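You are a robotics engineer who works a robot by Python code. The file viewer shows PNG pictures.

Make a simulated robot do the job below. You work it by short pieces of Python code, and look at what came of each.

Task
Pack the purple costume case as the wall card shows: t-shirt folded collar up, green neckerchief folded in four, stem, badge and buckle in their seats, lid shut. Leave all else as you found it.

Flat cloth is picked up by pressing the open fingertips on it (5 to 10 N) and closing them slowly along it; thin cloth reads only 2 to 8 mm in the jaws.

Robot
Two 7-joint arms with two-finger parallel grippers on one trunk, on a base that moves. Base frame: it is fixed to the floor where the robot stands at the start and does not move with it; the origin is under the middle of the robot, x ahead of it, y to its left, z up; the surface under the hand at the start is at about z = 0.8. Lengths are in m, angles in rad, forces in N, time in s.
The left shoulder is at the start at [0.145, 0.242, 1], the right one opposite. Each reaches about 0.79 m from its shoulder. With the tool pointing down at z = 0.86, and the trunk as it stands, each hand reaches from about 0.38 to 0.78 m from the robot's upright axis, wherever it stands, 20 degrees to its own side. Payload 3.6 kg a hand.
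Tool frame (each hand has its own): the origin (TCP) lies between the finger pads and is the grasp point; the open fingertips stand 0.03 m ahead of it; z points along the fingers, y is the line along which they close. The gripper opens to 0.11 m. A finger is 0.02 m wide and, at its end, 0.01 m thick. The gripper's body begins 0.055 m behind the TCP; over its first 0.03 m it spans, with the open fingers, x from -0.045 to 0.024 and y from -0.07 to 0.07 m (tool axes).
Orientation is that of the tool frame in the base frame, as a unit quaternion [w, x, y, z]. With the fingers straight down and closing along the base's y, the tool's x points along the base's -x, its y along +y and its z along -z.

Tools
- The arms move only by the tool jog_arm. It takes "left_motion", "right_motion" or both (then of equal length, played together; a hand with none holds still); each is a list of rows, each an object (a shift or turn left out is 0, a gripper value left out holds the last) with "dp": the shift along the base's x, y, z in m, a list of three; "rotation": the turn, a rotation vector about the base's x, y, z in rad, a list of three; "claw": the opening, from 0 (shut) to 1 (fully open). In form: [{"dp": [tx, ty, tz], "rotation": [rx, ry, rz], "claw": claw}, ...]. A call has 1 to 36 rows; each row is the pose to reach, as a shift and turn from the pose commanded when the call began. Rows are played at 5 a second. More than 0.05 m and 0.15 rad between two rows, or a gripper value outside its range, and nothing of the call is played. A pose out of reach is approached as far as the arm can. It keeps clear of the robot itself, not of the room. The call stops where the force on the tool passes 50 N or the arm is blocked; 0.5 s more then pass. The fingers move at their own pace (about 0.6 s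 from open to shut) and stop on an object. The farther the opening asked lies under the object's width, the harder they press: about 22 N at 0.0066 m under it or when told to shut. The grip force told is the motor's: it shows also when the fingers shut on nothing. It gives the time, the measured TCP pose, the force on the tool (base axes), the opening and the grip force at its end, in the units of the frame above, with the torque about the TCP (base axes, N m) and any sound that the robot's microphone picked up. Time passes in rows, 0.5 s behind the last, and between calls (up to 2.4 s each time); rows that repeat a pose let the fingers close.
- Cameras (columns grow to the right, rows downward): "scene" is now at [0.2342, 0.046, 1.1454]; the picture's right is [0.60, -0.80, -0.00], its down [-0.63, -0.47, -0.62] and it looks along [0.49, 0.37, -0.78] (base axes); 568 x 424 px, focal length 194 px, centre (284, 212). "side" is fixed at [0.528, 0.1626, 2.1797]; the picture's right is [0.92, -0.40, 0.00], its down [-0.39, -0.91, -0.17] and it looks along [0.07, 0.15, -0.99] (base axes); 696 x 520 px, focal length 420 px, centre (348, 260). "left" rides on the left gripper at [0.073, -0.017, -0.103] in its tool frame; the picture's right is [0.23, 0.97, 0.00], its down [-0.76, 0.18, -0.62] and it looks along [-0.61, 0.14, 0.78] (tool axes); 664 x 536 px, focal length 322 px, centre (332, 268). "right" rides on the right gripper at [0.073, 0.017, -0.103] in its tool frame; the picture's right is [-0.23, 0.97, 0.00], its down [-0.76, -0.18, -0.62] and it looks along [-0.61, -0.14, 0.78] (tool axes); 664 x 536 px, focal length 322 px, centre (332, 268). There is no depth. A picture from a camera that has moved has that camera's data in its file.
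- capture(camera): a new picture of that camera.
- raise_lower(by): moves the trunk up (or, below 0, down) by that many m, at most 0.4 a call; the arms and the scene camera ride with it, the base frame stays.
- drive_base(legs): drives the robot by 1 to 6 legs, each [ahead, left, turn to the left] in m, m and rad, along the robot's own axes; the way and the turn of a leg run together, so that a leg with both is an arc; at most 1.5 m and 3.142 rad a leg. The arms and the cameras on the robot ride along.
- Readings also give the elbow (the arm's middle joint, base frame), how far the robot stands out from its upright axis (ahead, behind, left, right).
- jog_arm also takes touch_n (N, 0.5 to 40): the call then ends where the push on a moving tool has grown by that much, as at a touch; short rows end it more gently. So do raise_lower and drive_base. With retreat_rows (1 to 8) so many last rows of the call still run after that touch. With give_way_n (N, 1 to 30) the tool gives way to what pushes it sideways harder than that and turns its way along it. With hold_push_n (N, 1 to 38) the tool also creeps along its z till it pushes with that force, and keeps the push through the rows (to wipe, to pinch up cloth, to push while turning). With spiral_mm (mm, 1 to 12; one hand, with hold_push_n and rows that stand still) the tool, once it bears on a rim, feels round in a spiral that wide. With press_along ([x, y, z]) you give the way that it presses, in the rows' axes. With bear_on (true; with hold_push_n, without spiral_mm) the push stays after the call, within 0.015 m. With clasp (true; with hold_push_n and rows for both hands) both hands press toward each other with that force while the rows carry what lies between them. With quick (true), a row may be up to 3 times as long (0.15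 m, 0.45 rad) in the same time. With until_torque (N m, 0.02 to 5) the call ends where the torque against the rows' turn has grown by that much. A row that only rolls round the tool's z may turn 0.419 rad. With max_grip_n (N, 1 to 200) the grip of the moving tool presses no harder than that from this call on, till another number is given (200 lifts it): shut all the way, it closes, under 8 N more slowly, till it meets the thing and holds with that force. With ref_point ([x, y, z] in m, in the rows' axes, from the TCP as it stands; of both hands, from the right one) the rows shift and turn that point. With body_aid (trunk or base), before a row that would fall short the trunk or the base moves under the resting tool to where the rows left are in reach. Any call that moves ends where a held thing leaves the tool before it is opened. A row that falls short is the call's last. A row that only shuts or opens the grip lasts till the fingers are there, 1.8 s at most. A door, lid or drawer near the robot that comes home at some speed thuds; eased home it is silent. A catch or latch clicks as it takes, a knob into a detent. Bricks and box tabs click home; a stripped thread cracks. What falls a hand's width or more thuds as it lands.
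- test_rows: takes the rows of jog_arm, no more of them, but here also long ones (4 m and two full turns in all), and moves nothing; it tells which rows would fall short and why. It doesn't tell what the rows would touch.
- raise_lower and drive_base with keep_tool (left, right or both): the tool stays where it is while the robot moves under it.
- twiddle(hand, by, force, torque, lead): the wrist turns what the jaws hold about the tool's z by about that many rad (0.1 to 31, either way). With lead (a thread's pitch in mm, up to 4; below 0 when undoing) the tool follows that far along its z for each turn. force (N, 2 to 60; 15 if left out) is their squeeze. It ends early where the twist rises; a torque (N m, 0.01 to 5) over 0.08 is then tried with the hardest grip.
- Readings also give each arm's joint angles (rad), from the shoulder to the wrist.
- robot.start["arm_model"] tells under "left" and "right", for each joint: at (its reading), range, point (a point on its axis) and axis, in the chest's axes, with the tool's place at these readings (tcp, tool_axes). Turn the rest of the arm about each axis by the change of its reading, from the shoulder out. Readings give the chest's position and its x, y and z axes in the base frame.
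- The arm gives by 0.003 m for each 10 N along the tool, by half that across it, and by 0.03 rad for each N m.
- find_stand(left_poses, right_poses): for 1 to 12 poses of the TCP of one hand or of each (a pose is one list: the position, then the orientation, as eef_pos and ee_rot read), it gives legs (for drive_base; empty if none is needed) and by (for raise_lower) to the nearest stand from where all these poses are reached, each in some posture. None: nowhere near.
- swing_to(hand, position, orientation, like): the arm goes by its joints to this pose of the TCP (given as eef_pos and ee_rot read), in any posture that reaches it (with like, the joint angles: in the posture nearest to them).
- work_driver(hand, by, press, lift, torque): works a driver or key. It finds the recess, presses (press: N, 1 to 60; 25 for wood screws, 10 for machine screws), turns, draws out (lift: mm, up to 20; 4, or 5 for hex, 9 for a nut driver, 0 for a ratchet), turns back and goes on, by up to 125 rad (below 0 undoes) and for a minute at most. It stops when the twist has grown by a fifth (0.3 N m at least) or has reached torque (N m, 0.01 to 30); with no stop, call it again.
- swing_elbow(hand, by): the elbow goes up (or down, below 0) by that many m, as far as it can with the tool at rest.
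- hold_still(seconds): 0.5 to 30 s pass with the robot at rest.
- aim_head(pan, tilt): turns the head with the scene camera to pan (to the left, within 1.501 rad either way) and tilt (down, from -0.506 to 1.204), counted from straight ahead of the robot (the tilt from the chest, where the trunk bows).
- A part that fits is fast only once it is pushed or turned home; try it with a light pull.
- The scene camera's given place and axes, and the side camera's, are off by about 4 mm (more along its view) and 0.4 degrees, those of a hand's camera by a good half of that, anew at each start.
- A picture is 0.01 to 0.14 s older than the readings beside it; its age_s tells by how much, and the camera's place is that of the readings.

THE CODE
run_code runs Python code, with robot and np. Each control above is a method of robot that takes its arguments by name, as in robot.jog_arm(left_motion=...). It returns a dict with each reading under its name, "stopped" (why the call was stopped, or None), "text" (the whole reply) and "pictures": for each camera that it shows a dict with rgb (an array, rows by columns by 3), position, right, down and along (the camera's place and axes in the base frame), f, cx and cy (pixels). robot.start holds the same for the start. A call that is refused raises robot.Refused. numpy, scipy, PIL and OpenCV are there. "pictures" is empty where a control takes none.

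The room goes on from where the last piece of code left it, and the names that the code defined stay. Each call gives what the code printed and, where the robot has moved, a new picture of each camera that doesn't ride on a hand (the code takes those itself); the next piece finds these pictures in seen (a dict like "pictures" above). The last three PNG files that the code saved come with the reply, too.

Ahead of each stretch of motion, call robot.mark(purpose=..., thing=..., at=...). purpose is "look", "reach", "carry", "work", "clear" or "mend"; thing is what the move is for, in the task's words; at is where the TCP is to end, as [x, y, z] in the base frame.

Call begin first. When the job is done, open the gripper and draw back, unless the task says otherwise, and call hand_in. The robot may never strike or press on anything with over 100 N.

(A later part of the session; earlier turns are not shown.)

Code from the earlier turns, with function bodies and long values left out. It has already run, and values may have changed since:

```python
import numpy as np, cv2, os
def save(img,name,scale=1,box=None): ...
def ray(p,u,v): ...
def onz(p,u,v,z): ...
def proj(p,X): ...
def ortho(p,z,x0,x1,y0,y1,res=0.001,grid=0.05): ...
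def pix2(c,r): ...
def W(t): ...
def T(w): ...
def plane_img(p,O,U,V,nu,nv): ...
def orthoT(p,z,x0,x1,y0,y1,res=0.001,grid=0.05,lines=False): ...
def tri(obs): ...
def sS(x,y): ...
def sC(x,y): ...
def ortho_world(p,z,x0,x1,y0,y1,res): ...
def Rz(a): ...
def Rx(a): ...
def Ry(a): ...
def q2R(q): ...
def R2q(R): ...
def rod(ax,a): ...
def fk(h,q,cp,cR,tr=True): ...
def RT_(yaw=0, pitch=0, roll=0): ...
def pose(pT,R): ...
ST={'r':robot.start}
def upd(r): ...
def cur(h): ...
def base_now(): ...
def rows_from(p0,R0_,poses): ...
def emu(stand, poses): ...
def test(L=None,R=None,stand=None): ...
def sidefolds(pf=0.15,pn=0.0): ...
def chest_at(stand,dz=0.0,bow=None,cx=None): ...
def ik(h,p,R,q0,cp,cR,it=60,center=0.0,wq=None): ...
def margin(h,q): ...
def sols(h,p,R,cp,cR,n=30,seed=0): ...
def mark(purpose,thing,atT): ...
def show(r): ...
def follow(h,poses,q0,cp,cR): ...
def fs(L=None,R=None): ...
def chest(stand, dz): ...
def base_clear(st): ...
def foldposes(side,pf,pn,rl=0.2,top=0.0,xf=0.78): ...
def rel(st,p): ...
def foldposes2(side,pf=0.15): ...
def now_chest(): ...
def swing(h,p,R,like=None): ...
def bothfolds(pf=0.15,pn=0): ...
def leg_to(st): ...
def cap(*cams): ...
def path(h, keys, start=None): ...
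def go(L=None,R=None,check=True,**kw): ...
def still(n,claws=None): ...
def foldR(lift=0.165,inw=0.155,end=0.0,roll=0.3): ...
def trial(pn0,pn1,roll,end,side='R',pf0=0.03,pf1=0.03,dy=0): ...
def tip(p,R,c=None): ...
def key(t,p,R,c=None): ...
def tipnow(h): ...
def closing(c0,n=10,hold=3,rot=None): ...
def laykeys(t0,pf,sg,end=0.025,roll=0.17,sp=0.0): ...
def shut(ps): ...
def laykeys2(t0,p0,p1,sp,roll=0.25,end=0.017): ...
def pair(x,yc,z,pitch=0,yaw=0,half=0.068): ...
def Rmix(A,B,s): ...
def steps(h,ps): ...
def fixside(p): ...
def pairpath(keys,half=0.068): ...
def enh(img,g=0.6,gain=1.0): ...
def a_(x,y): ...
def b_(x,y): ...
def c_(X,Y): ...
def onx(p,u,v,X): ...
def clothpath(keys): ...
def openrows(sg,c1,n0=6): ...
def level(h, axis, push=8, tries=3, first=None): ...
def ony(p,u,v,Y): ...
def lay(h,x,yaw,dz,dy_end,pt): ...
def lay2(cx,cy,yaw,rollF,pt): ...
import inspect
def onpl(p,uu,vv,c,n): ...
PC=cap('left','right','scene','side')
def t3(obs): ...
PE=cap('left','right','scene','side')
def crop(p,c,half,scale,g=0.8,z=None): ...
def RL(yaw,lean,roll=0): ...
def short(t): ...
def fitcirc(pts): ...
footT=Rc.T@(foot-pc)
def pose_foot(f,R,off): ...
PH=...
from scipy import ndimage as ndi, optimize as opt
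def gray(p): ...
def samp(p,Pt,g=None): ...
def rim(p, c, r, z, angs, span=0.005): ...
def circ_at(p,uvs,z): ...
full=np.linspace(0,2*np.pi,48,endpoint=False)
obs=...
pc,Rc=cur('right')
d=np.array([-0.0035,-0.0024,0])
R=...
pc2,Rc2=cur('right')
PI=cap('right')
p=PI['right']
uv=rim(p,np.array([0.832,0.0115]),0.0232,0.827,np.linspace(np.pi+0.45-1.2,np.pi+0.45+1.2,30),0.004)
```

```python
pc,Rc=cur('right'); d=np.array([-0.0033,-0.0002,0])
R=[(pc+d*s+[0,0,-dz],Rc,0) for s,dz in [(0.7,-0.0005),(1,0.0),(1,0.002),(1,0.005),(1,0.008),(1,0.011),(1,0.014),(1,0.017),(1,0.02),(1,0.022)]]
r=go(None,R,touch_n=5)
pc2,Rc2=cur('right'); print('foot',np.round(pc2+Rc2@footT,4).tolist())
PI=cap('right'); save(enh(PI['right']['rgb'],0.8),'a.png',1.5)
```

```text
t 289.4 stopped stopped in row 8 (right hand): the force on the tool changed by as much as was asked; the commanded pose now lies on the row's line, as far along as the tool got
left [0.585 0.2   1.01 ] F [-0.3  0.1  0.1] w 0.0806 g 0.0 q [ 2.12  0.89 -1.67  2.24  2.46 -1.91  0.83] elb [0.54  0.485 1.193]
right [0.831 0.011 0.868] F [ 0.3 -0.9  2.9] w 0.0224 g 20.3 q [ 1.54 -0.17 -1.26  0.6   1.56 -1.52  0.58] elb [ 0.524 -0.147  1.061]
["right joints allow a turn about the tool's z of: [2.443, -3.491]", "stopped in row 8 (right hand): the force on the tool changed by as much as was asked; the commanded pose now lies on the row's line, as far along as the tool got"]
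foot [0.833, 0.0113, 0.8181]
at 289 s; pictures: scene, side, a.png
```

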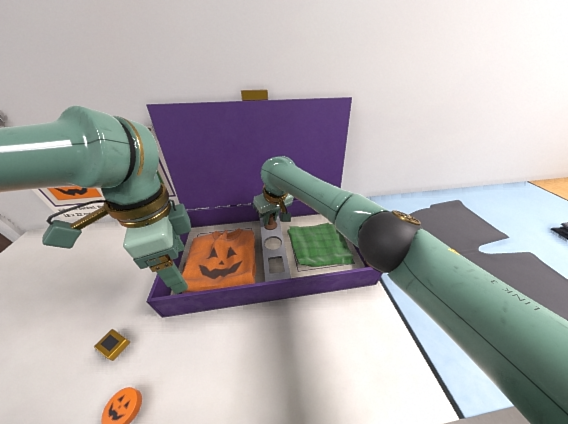

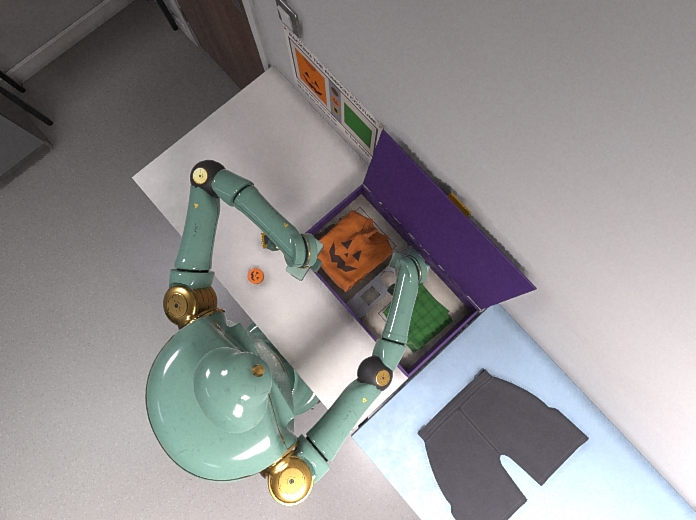

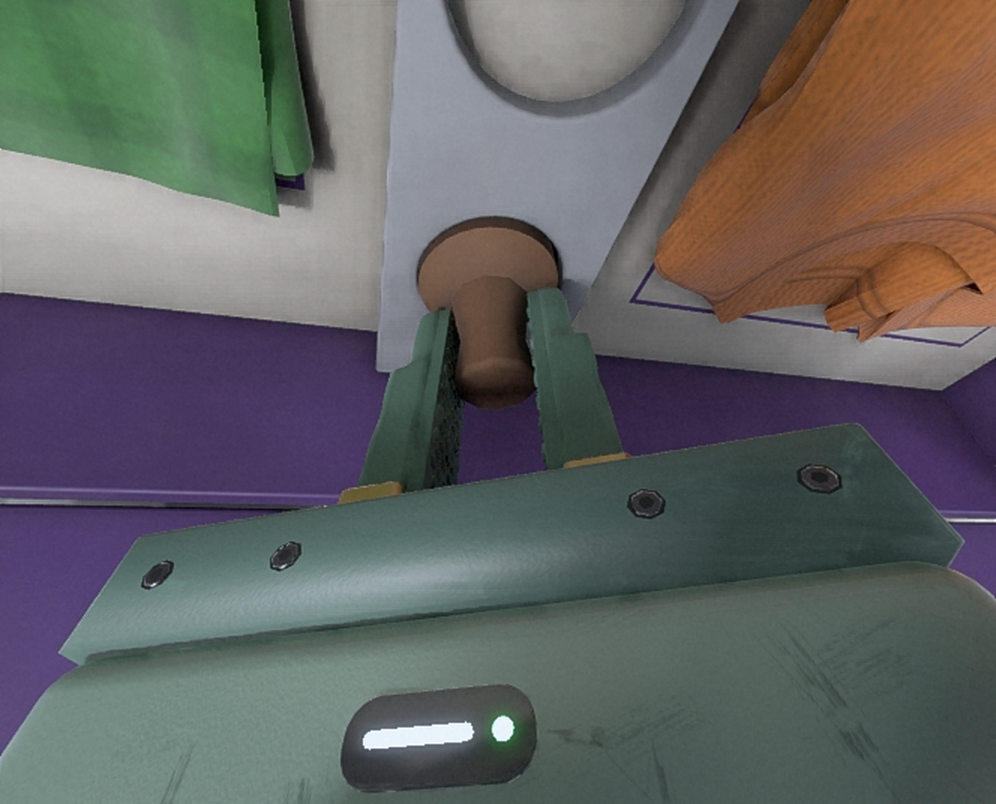

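```python
pc,Rc=cur('right'); tp=tipnow('right')
R=[(pc,Rc,0.3),(pc,Rc,0.42)]
R2=path('right',[key(4,tp-0.06*Rc[:,2],Rc,0.45),key(9,[0.72,-0.08,0.96],RL(0.4,0.25),0.5),key(14,[0.60,-0.20,1.0],RL(0.3,0.15),0.5)])
R+= [(p,Rr,max(c,0.42)) for p,Rr,c in R2]
print(steps('right',R))
mark('clear','stem',R[-1][0])
r=go(None,R)
PJ=cap('left','right','scene','side')
save(enh(PJ['scene']['rgb'],0.8),'a.png',4,(130,70,400,330))
Lp=[tip([0.433,0.315,0.808],RT_(-1.24)),tip([0.433,0.315,0.90],RT_(-1.24)),tip([0.755,0.02,0.83],RT_(-0.5)),tip([0.755,0.02,0.92],RT_(-0.5)),tip([0.54,0.38,0.808],RT_(-0.59)),tip([0.672,0.02,0.83],RT_(-1.57))]
print(fs(Lp,None))
```

```text
(np.float64(0.0426910285114383), np.float64(0.0358525487159407))
t 293.4 stopped None
left [0.585 0.2   1.01 ] F [-0.3 -0.  -0.1] w 0.0806 g 0.0 q [ 2.12  0.89 -1.67  2.24  2.46 -1.91  0.83] elb [0.539 0.486 1.193]
right [ 0.595 -0.201  1.03 ] F [-0.1 -0.5  0.4] w 0.0535 g 0.0 q [ 1.83  0.88 -1.31  2.05  2.36 -2.09  1.42] elb [ 0.397 -0.433  1.142]
["right joints allow a turn about the tool's z of: [2.269, -4.887]"]
(array([ 0.067, -0.06 , -0.424]), -0.1)
at 293 s; pictures: scene, side, a.png
```

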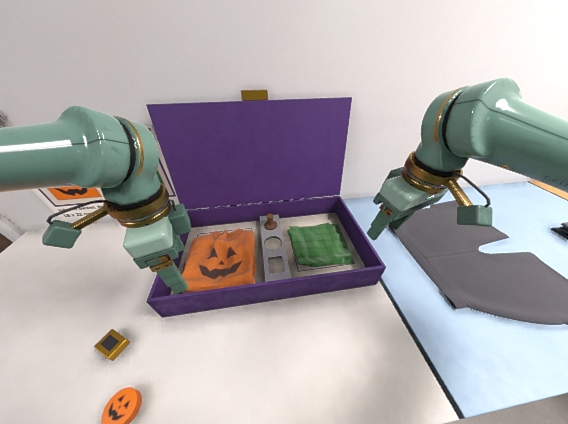

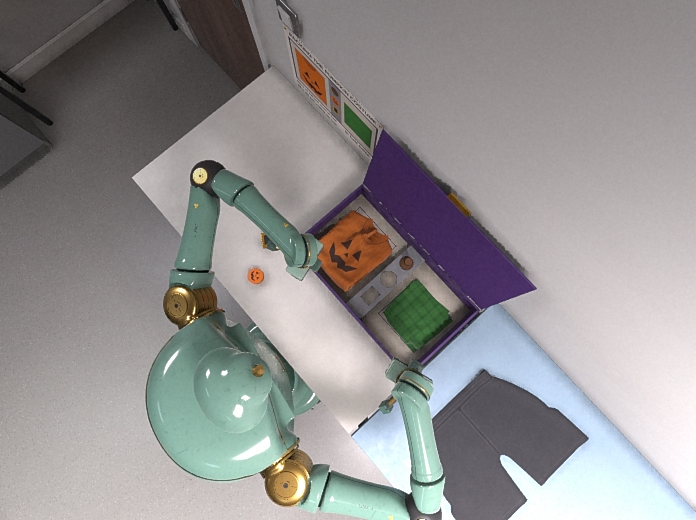

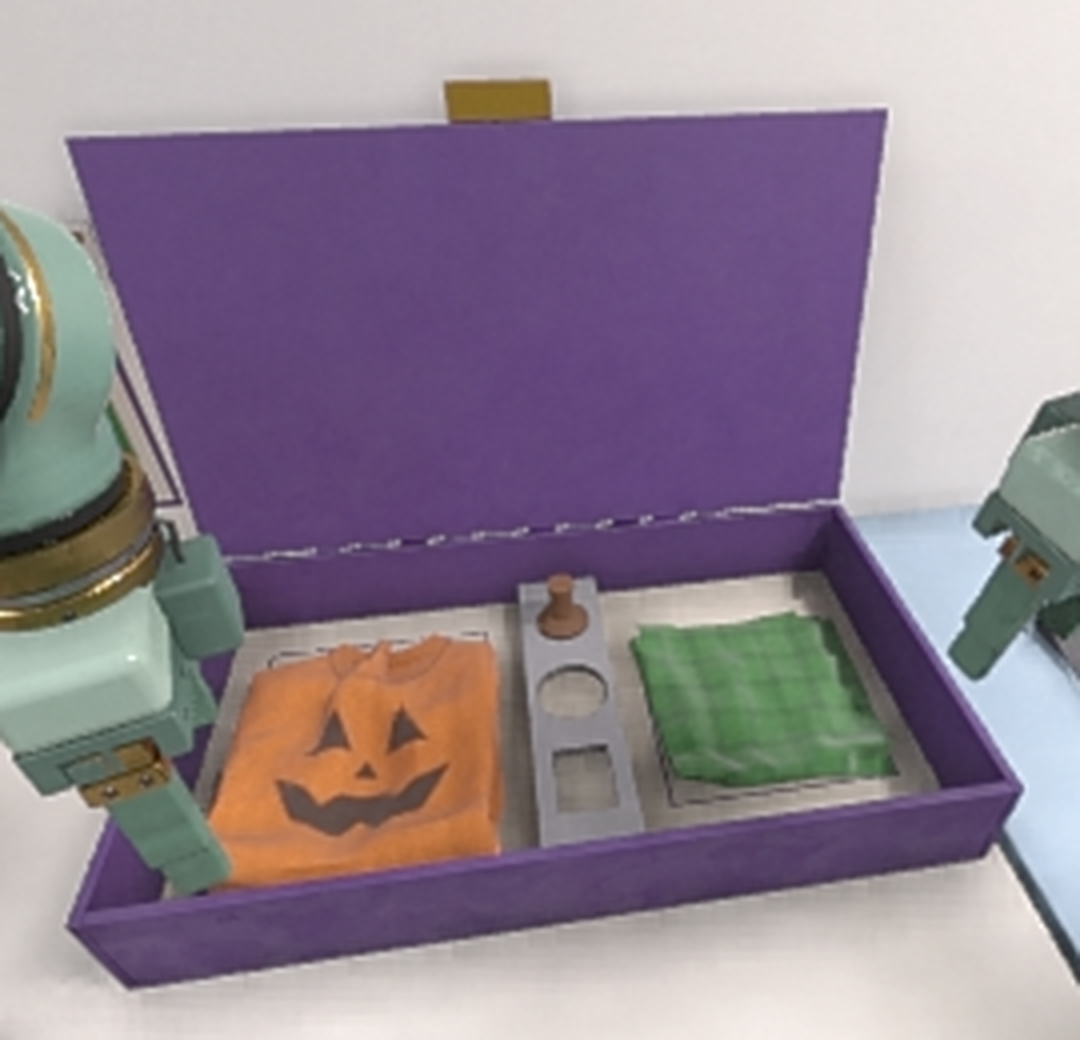

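```python
save(enh(PJ['side']['rgb'],0.7),'a.png',4,(280,110,550,390))
save(enh(PJ['side']['rgb'],0.7),'b.png',12,(430,175,490,235))
save(enh(PJ['scene']['rgb'],0.8),'c.png',14,(225,80,285,115))
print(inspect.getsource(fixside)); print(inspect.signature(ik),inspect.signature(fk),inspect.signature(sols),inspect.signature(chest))
print(ST['r']['text'])
```

```text
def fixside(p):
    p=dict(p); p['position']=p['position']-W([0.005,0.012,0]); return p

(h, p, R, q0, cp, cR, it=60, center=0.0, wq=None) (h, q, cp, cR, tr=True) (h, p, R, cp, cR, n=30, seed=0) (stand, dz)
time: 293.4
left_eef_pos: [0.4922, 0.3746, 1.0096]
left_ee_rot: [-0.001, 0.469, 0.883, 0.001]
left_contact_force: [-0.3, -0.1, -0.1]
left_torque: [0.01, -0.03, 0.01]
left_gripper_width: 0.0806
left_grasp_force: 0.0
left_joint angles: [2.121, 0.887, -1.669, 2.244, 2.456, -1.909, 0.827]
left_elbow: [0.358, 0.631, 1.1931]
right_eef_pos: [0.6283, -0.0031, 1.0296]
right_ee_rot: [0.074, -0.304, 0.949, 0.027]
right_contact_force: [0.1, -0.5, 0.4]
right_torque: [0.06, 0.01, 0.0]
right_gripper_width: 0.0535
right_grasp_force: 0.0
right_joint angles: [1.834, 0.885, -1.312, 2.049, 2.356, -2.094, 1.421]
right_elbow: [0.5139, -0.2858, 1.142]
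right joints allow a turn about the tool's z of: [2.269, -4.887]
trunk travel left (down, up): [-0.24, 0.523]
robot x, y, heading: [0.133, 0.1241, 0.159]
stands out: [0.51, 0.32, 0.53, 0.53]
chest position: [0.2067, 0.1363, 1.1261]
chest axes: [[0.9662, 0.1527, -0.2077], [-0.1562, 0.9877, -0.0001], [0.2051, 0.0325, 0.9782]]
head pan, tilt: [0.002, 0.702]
at 293 s; pictures: a.png, b.png, c.png
```

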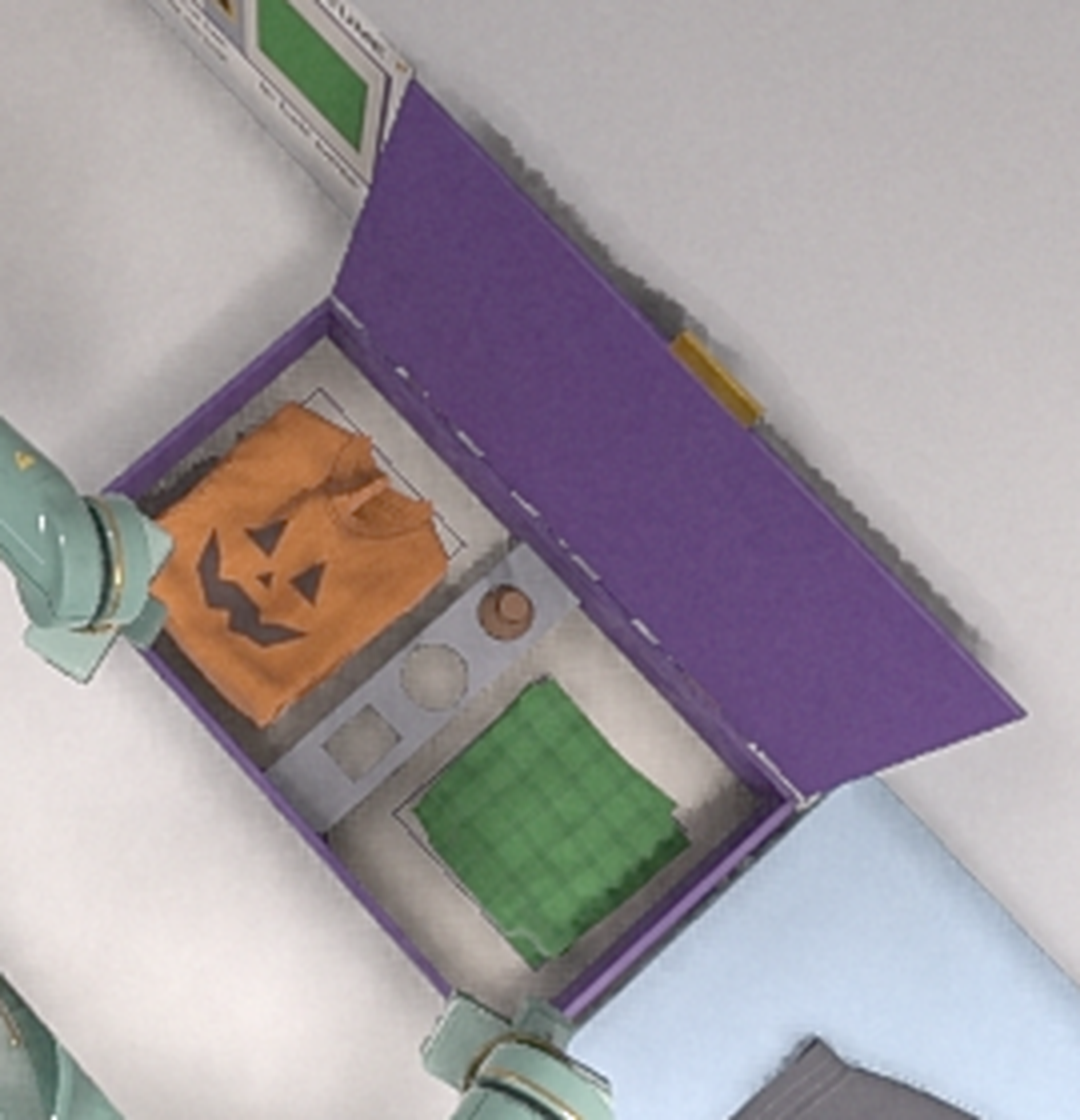

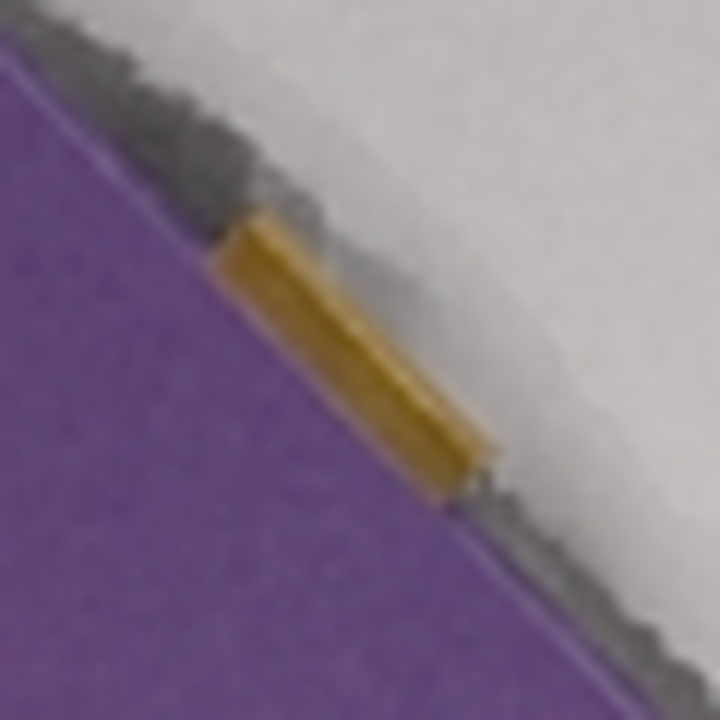

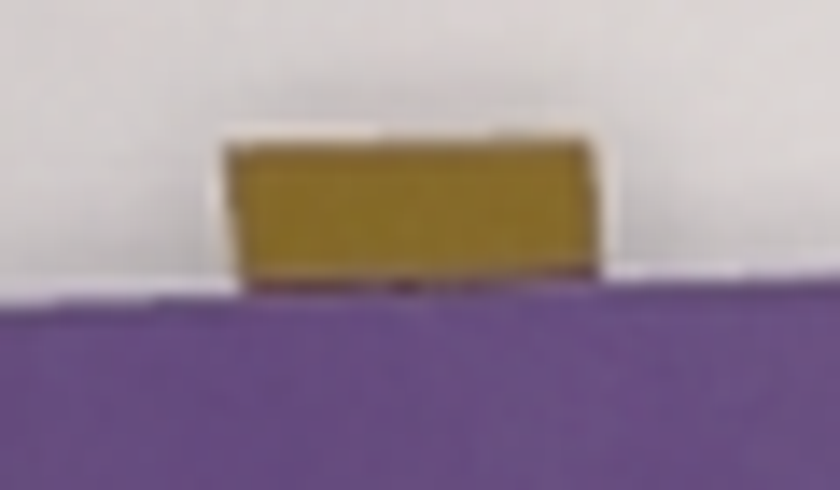

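```python
sc=PJ['scene']; sd=fixside(PJ['side'])
def S4(u,v): return (130+u/4-0.5,70+v/4-0.5)
def D4(u,v): return (280+u/4-0.5,110+v/4-0.5)
pts={'lid TL':(S4(67,139),D4(411,81)),'lid TR':(S4(887,110),D4(1022,715)),'hinge R':(S4(838,499),D4(806,794)),
 'tab TL':((225+224/14-0.5,80+143/14-0.5),(430+250/12-0.5,175+220/12-0.5)),'tab TR':((225+592/14-0.5,80+137/14-0.5),(430+486/12-0.5,175+466/12-0.5)),
 'tab BL':((225+243/14-0.5,80+285/14-0.5),(430+212/12-0.5,175+258/12-0.5)),'tab BR':((225+600/14-0.5,80+272/14-0.5),(430+447/12-0.5,175+503/12-0.5)),
 'stem top':(S4(560,582),D4(513,603)),'rect far-left':(S4(552,748),D4(369,702))}
G={}
for k,(a,b) in pts.items():
    o=tri([(sc,*a),(sd,*b)]); G[k]=T(o[0]); print(k,np.round(G[k],4).tolist(),o[1])
print('scene cam',T(sc['position']))
print('front corners',T(onz(sc,*S4(67,926),0.88)),T(onz(sc,*S4(1021,790),0.88)))
for stand in [(0.165,0.0755,-0.162)]:
    for dz in (0,0.12,0.27): print(dz,chest(stand,dz))
```

```text
lid TL [0.9483, 0.295, 1.1796] [array([0.7, 0. ]), array([-0.5, -0.3])]
lid TR [0.9464, -0.2463, 1.1811] [array([0.4, 0. ]), array([-0.2, -0.4])]
hinge R [0.8981, -0.2468, 0.8795] [array([-0.2, -0. ]), array([0.1, 0.2])]
tab TL [0.9509, 0.0582, 1.2049] [array([1. , 0.1]), array([-0.7, -0.8])]
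tab TR [0.9509, -0.0098, 1.2043] [array([1.1, 0.1]), array([-0.7, -0.9])]
tab BL [0.9487, 0.0587, 1.1823] [array([0.7, 0. ]), array([-0.5, -0.6])]
tab BR [0.9484, -0.0099, 1.1825] [array([1. , 0.1]), array([-0.7, -0.9])]
stem top [0.8344, 0.0138, 0.8704] [array([ 0.2, -0. ]), array([-0.1, -0.2])]
rect far-left [0.7015, 0.0345, 0.8295] [array([ 0.6, -0. ]), array([-0.3, -0.4])]
scene cam [0.355 0.045 1.287]
front corners [0.591 0.3   0.88 ] [ 0.586 -0.242  0.88 ]
0 (array([0.292, 0.055, 1.007]), array([[ 0.924,  0.161,  0.347],
       [-0.151,  0.987, -0.057],
       [-0.352,  0.   ,  0.936]]))
0.12 (array([0.241, 0.063, 1.127]), array([[ 0.966,  0.161,  0.204],
       [-0.158,  0.987, -0.033],
       [-0.207,  0.   ,  0.978]]))
0.27 (array([0.176, 0.074, 1.277]), array([[ 0.987,  0.161,  0.019],
       [-0.161,  0.987, -0.003],
       [-0.019,  0.   ,  1.   ]]))
at 293 s; pictures: none, as the robot has not moved
```

```python
HG=np.array([0.898,0.024,0.881])
def lidpose(th,pit,r=0.323,over=0.009,c=None,hg=None):
    hg=HG if hg is None else hg
    th=np.radians(th); g=hg+r*np.array([-np.cos(th),0,np.sin(th)])+0.003*np.array([np.sin(th),0,np.cos(th)])
    R=RT_(0,np.radians(pit)); return tip(g+over*R[:,2],R,c)
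def tst(st,ps,h='right'):
    t=test(None,ps,st) if h=='right' else test(ps,None,st)
    t=t['text']; return 'OK' if 'every row is in reach' in t else t[:170].replace('\n',' | ')
for st in [(0.13,0.33,0),(0.12,0.30,0),(0.13,0.26,0.1),(0.11,0.25,0),(0.11,0.2,0.2),(0.10,0.15,0.3),(0.12,0.15,0.4)]:
    print(st,round(base_clear(st),3))
    for ph in (0.3,0.9):
        print('  badge',ph,tst(st,[tip([0.45,0.30,0.93],RT_(ph)),tip([0.435,0.312,0.808],RT_(ph)),tip([0.45,0.30,0.92],RT_(ph)),tip([0.755,0.015,0.92],RT_(ph+0.74)),tip([0.755,0.015,0.83],RT_(ph+0.74))]))
    print('  buckle',tst(st,[tip([0.54,0.38,0.93],RT_(0.98)),tip([0.54,0.38,0.808],RT_(0.98)),tip([0.54,0.37,0.92],RT_(0.98)),tip([0.675,0.015,0.92],RT_(0)),tip([0.675,0.015,0.83],RT_(0))]))
    for p0,p1 in ((75,30),(70,15)):
        print('  lid',p0,p1,tst(st,[tip([0.75,0.024,1.15],RT_(0,1.0))]+[lidpose(th,p1+(p0-p1)*th/99) for th in (99,80,60,40,20,0)]))
```

```text
(0.13, 0.33, 0) 0.227
  badge 0.3 right hand would fall short: row 2, 3 (row 2: the arm would meet the robot's body; short by 0.096 m and 0.0 rad; another posture of the arm reaches the last pose; with bo
  badge 0.9 OK
  buckle OK
  lid 75 30 OK
  lid 70 15 OK
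(0.12, 0.3, 0) 0.249
  badge 0.3 right hand would fall short: row 2, 3 (row 2: the arm would meet the robot's body; short by 0.055 m and 0.0 rad; another posture of the arm reaches the last pose; with bo
  badge 0.9 OK
  buckle OK
  lid 75 30 OK
  lid 70 15 OK
(0.13, 0.26, 0.1) 0.217
  badge 0.3 right hand would fall short: row 2, 3 (row 2: the arm would meet the robot's body; short by 0.107 m and 0.0 rad; another posture of the arm reaches the last pose; with bo
  badge 0.9 OK
  buckle OK
  lid 75 30 right hand would fall short: row 6, 7 (row 6: joint 4 at its end (1 is at the shoulder); short by 0.05 m and 0.07 rad; the last pose is in reach with the trunk moved by 0
  lid 70 15 OK
(0.11, 0.25, 0) 0.205
  badge 0.3 OK
  badge 0.9 OK
  buckle right hand would fall short: row 1, 2, 3 (row 1: the arm would meet the other arm; short by 0.014 m and 0.017 rad; another posture of the arm reaches the last pose; with 
  lid 75 30 OK
  lid 70 15 OK
(0.11, 0.2, 0.2) 0.176
  badge 0.3 OK
  badge 0.9 OK
  buckle OK
  lid 75 30 right hand would fall short: row 6, 7 (row 6: joint 4 at its end (1 is at the shoulder); short by 0.049 m and 0.07 rad; the last pose is in reach with the trunk moved by 
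  lid 70 15 OK
(0.1, 0.15, 0.3) 0.145
  badge 0.3 OK
  badge 0.9 OK
  buckle OK
  lid 75 30 right hand would fall short: row 6, 7 (row 6: joint 4 at its end (1 is at the shoulder); short by 0.05 m and 0.07 rad; the last pose is in reach with the trunk moved by 0
  lid 70 15 OK
(0.12, 0.15, 0.4) 0.15
  badge 0.3 OK
  badge 0.9 OK
  buckle OK
  lid 75 30 right hand would fall short: row 5, 6, 7 (row 5: joint 4 at its end (1 is at the shoulder); short by 0.014 m and 0.017 rad; the last pose is in reach with the trunk moved
  lid 70 15 right hand would fall short: row 6, 7 (row 6: joint 4 at its end (1 is at the shoulder); short by 0.05 m and 0.087 rad; the last pose is in reach with the trunk moved by
at 293 s; pictures: scene, side
```

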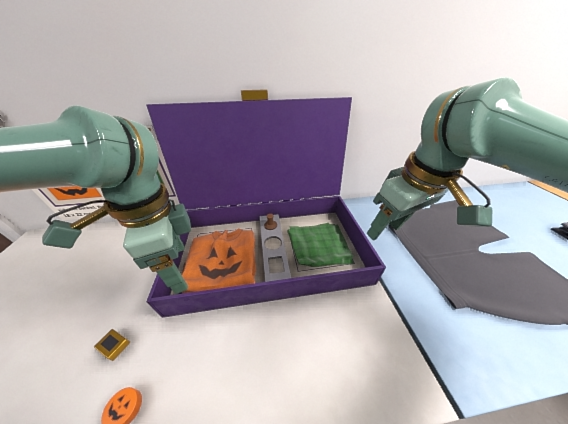

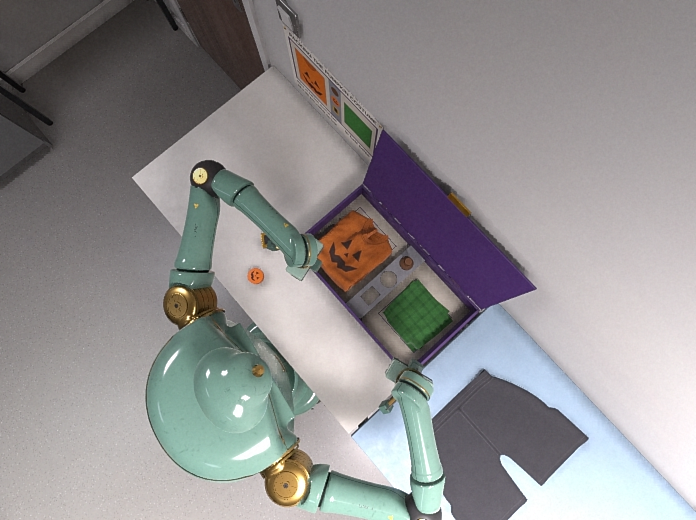

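```python
S=(0.128,0.32,0.0)
b0=np.array(base_now()); lg=leg_to(S); out=[]
for s in np.linspace(0,1,6):
    t=lg[2]*s; k=np.sinc(t/2/np.pi); d=Rz(b0[2]+t/2)[:2,:2]@np.array(lg[:2])*s*k
    out.append(round(base_clear((b0[0]+d[0],b0[1]+d[1],b0[2]+t)),3))
print(lg,out)
mark('reach','badge',[0.435,0.312,0.84])
r=show(robot.drive_base(legs=[lg])); print(base_now())
PK=cap('left','right','scene','side')
save(enh(PK['left']['rgb'],0.8),'a.png',1.2); save(enh(PK['right']['rgb'],0.8),'b.png',1.2)
save(np.hstack([enh(orthoT(p,0.817,0.39,0.60,0.26,0.43,0.0004,0.02),0.8) for p in (PK['scene'],PK['left'],fixside(PK['side']))]),'c.png')
```

```text
[-0.057090100880982056, 0.24066072110630904, 0.16214058236695664] [np.float64(0.027), np.float64(0.067), np.float64(0.113), np.float64(0.163), np.float64(0.214), np.float64(0.237)]
t 295.9 stopped None
left [0.524 0.509 1.01 ] F [-0.3 -0.1  0.1] w 0.0806 g 0.1 q [ 2.12  0.89 -1.67  2.24  2.46 -1.91  0.83] elb [0.434 0.783 1.193]
right [0.598 0.114 1.029] F [ 0.2 -0.6  0.2] w 0.0535 g 0.1 q [ 1.84  0.88 -1.32  2.05  2.36 -2.1   1.43] elb [ 0.44  -0.146  1.143]
(np.float64(0.128794327757831), np.float64(0.3196900235187335), np.float64(-0.007140582366956638))
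at 296 s; pictures: scene, side, a.png, b.png, c.png
```

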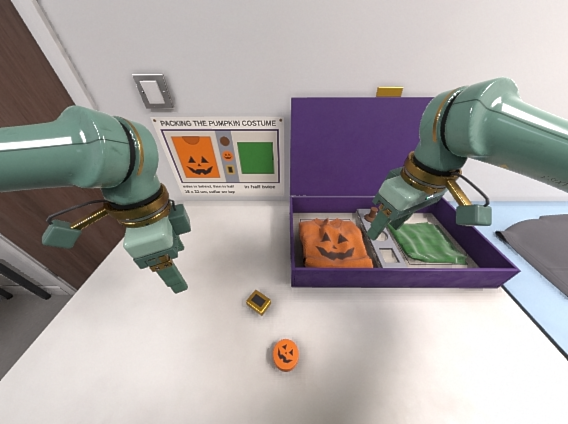

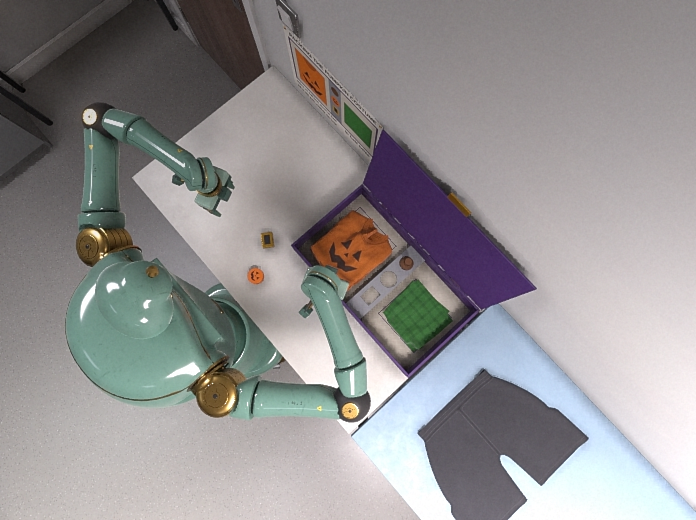

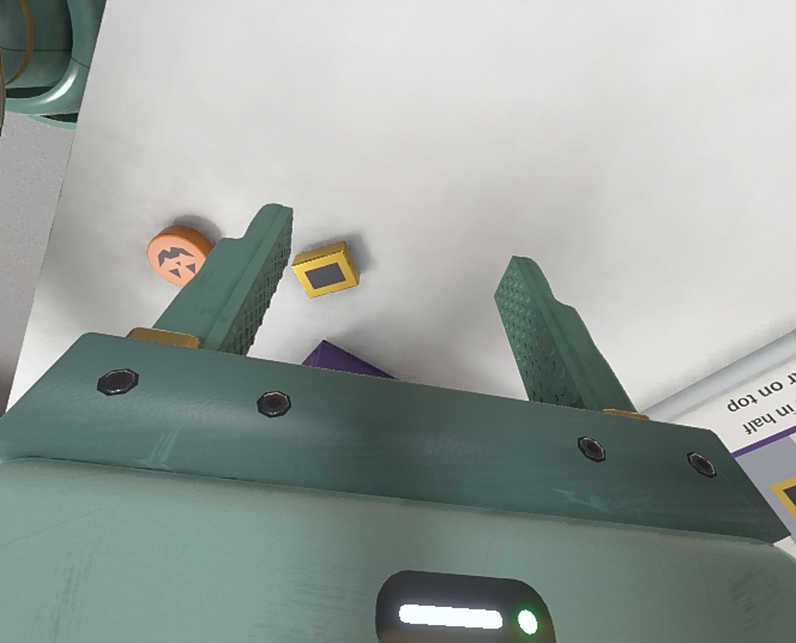

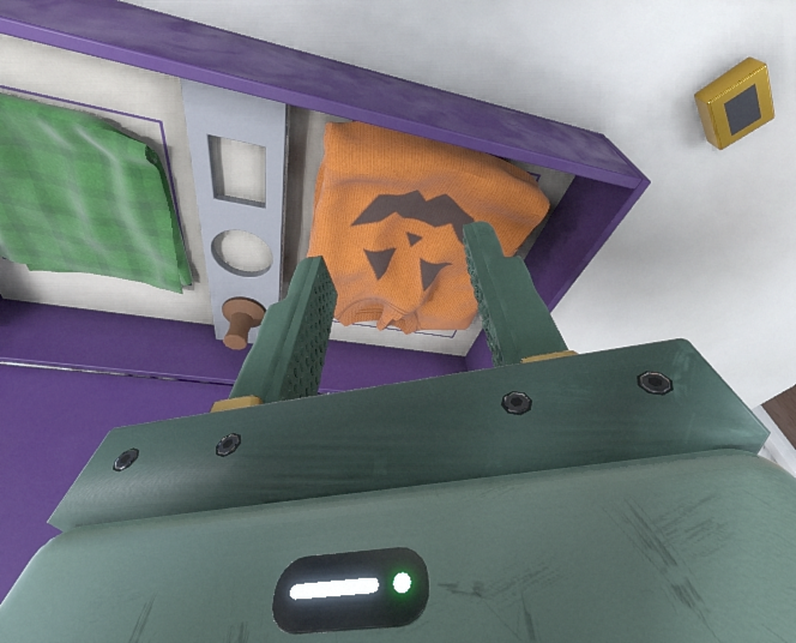

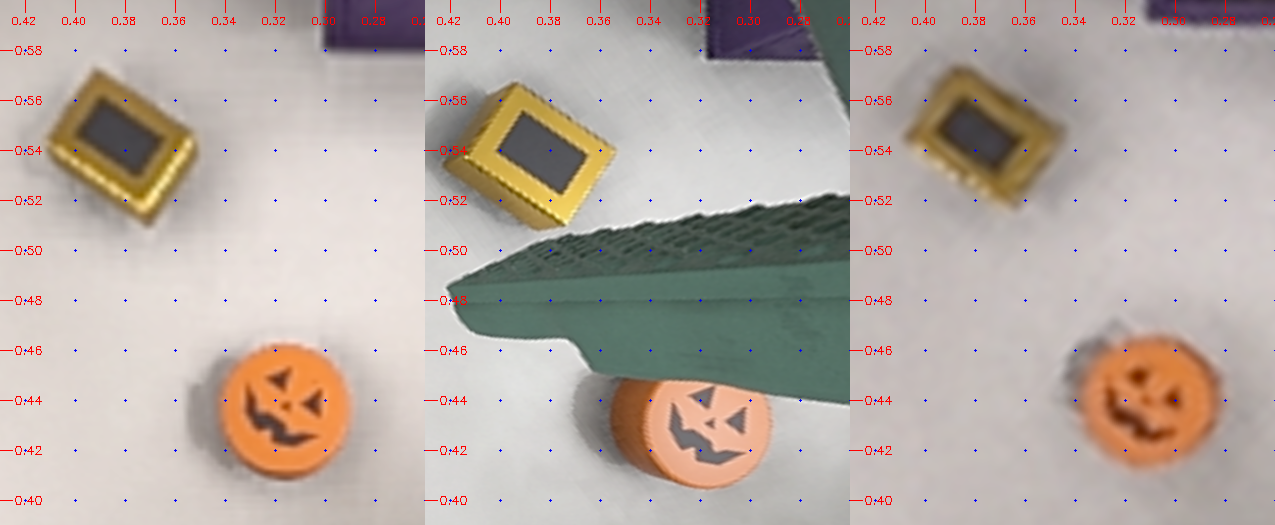

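```python
Rb=RT_(0.97)
R=path('right',[key(7,[0.49,0.24,0.95],RT_(0.8,0.03),0.7),key(13,[0.438,0.312,0.865],Rb,0.72)])
L=path('left',[key(13,[0.50,0.62,0.98],cur('left')[1],None)])
print(steps('right',R))
r=go(L,R)
if r:
    PL=cap('right','scene')
    save(enh(PL['right']['rgb'],0.8),'a.png',1.5)
    save(np.hstack([enh(orthoT(PL['right'],z,0.39,0.48,0.27,0.36,0.00015,0.005),0.8) for z in (0.80,0.817)]),'b.png')
```

```text
(np.float64(0.030293356365982065), np.float64(0.06404285690684068))
t 298.9 stopped None
left [0.499 0.62  1.01 ] F [-0.4  0.   0. ] w 0.0806 g 0.0 q [ 2.15  1.3  -1.67  2.33  2.52 -2.08  0.62] elb [0.332 0.853 1.16 ]
right [0.437 0.312 0.896] F [ 0.2 -0.5  0.5] w 0.0804 g 0.0 q [ 1.62  0.22 -1.58  2.22  2.08 -2.    1.69] elb [0.529 0.038 1.074]
["left joints allow a turn about the tool's z of: [4.014, -2.618]", "right joints allow a turn about the tool's z of: [0.175, -4.887]"]
at 299 s; pictures: scene, side, a.png, b.png
```

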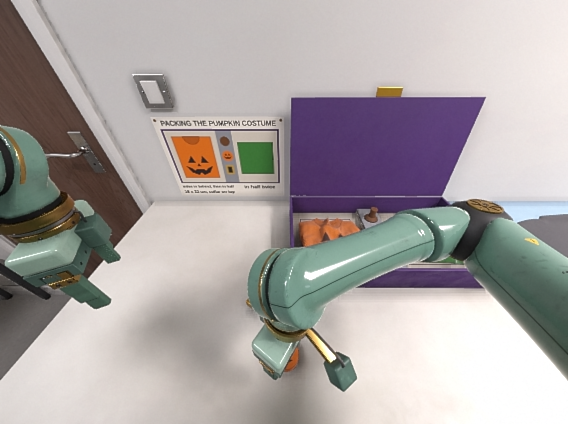

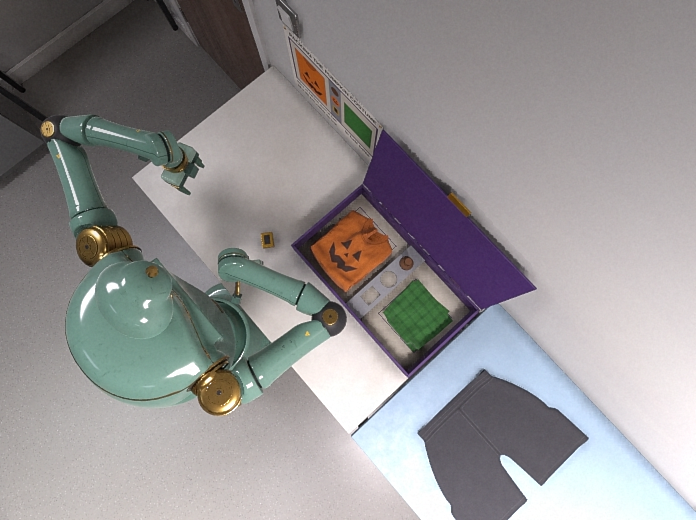

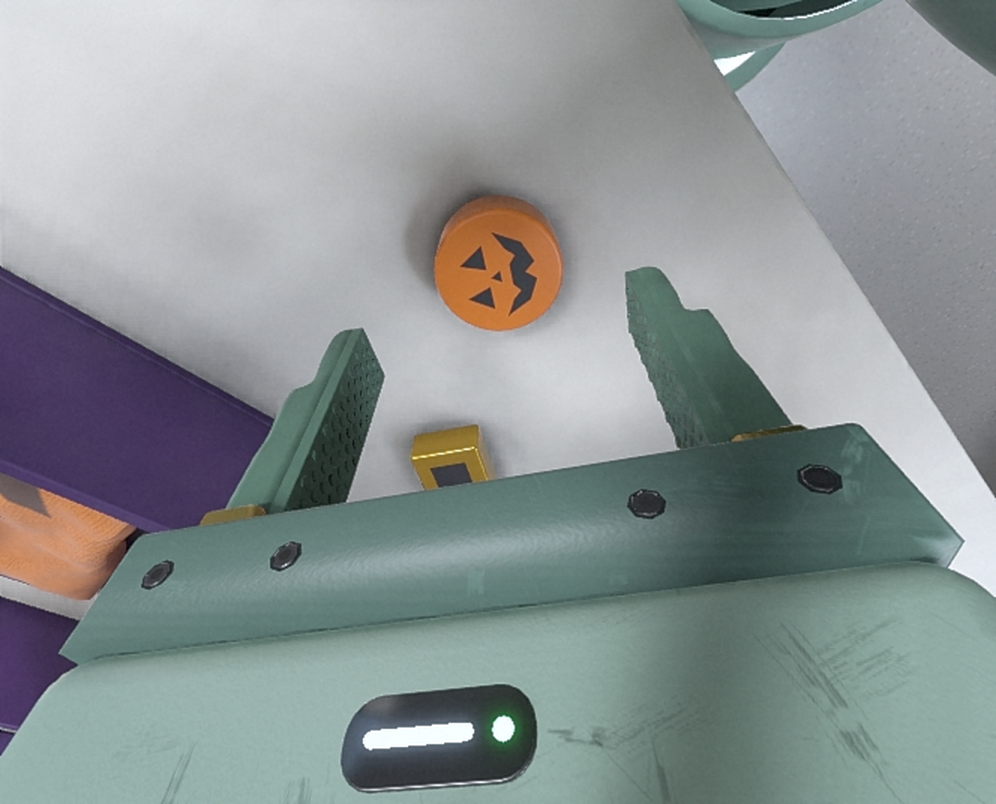

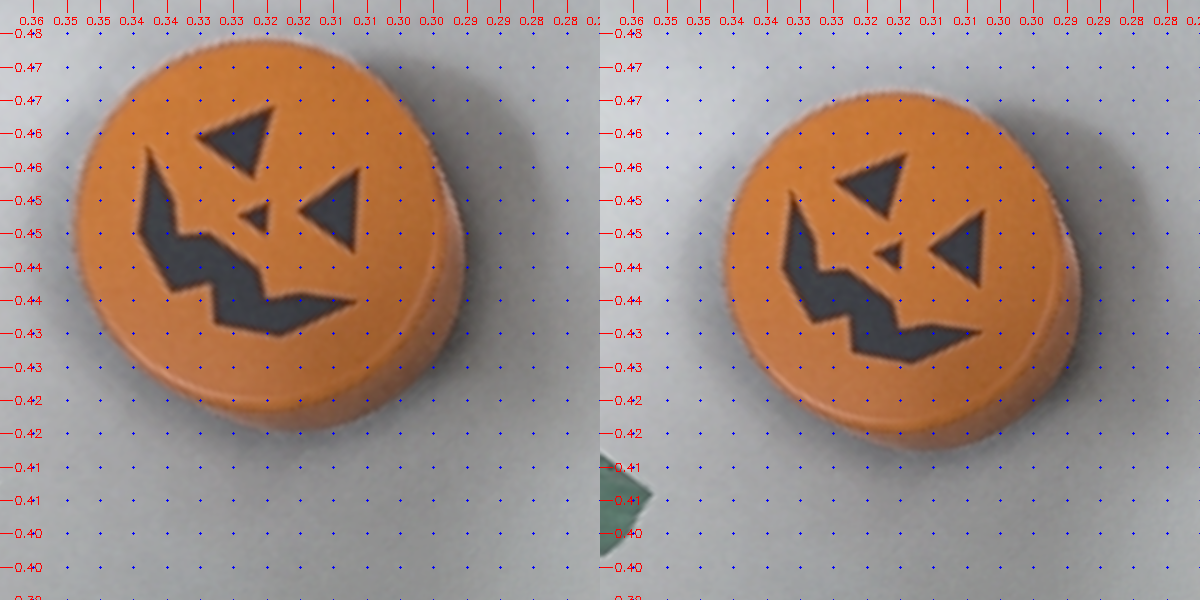

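```python
bd=np.array([0.4407,0.3157])
R=path('right',[key(3,[*bd,0.838],Rb,0.68),key(7,[*bd,0.808],Rb,0.62)])
R+= [(R[-1][0],R[-1][1],c) for c in (0.56,0.5,0.44,0.36,0.3,0.3)]
r=go(None,R)
PM=cap('right')
save(enh(PM['right']['rgb'],0.8),'a.png',1.5)
save(np.hstack([enh(orthoT(PM['right'],z,0.40,0.48,0.275,0.355,0.00015,0.005),0.8) for z in (0.80,0.817)]),'b.png')
```

```text
t 302.1 stopped None
left [0.499 0.62  1.01 ] F [-0.4 -0.1  0.2] w 0.0806 g 0.0 q [ 2.15  1.29 -1.67  2.33  2.52 -2.08  0.61] elb [0.332 0.853 1.161]
right [0.441 0.316 0.838] F [ 0.1 -0.7  1.7] w 0.0498 g 20.4 q [ 1.45  0.22 -1.64  2.15  1.89 -1.99  1.61] elb [0.516 0.036 1.021]
['left_mean force: [-0.38, -0.25, 0.17]', 'right_mean force: [0.36, -0.49, 1.17]', "right joints allow a turn about the tool's z of: [0.524, -4.887]"]
at 302 s; pictures: scene, side, a.png, b.png
```

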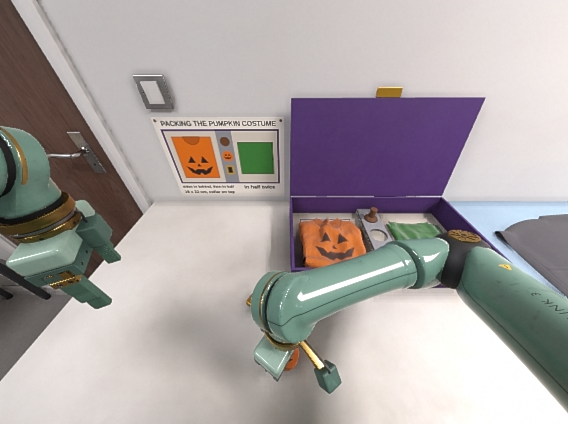

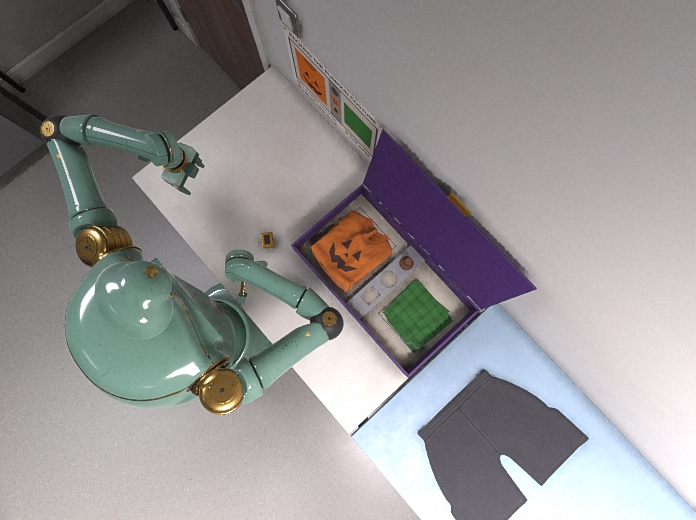

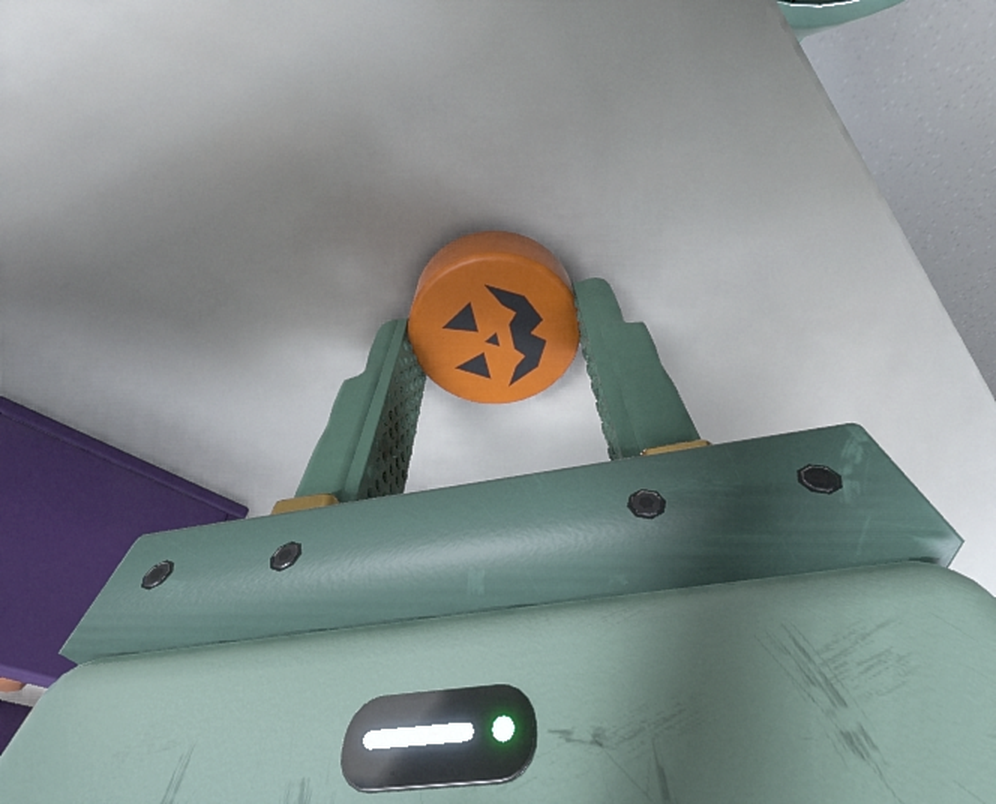

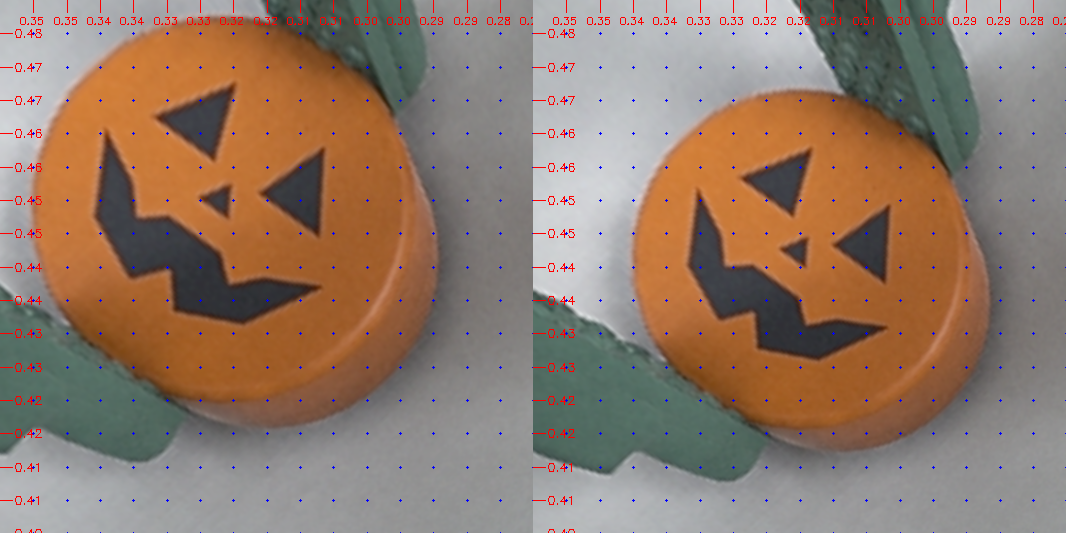

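```python
p=PK['right']
uv=rim(p,np.array([0.755,0.013]),0.027,0.828,full,0.007)
c,r_,e=circ_at(p,uv,0.828); print('seat from PK',c,2*r_,e)
save(enh(orthoT(p,0.828,0.62,0.88,-0.04,0.07,0.0003,0.01),0.8),'b.png')
pc,Rc=cur('right'); offB=Rc.T@(np.array([0.4412,0.3152,0.80])-pc); print(offB)
seatB=np.array([0.7535,0.0135]) if e>0.001 else (c+np.array([0.752,0.012]))/2
Rp=RT_(1.60)
ks=[(3,pc+[0,0,0.02],Rc,None),(8,pose_foot([0.50,0.26,0.905],RT_(1.1),offB),RT_(1.1),None),
    (13,pose_foot([0.63,0.125,0.915],RT_(1.38),offB),RT_(1.38),None),(18,pose_foot([0.742,0.024,0.89],Rp,offB),Rp,None),(23,pose_foot([*seatB,0.839],Rp,offB),Rp,None)]
R=[(q,Rr,0.3) for q,Rr,_ in path('right',ks)]; print(steps('right',R),seatB)
mark('carry','badge',pose_foot([*seatB,0.818],Rp,offB))
r=go(None,R)
if r:
    PN=cap('right')
    save(enh(PN['right']['rgb'],0.8),'a.png',1.5)
```

```text
seat from PK [0.754 0.012] 0.054243747632051004 0.0014358298148741747
[ 0.001 -0.001  0.038]
(np.float64(0.04209767980818122), np.float64(0.0623464820760153)) [0.753 0.013]
t 307.1 stopped None
left [0.5  0.62 1.01] F [-0.5  0.1  0.3] w 0.0806 g 0.1 q [ 2.15  1.29 -1.67  2.33  2.52 -2.08  0.61] elb [0.332 0.853 1.161]
right [0.753 0.014 0.876] F [ 0.4 -0.   0.2] w 0.0498 g 20.9 q [ 1.33  0.56 -0.87  1.13  1.83 -2.24 -0.42] elb [ 0.48  -0.069  1.02 ]
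["right joints allow a turn about the tool's z of: [3.491, -2.618]"]
at 307 s; pictures: scene, side, b.png, a.png
```

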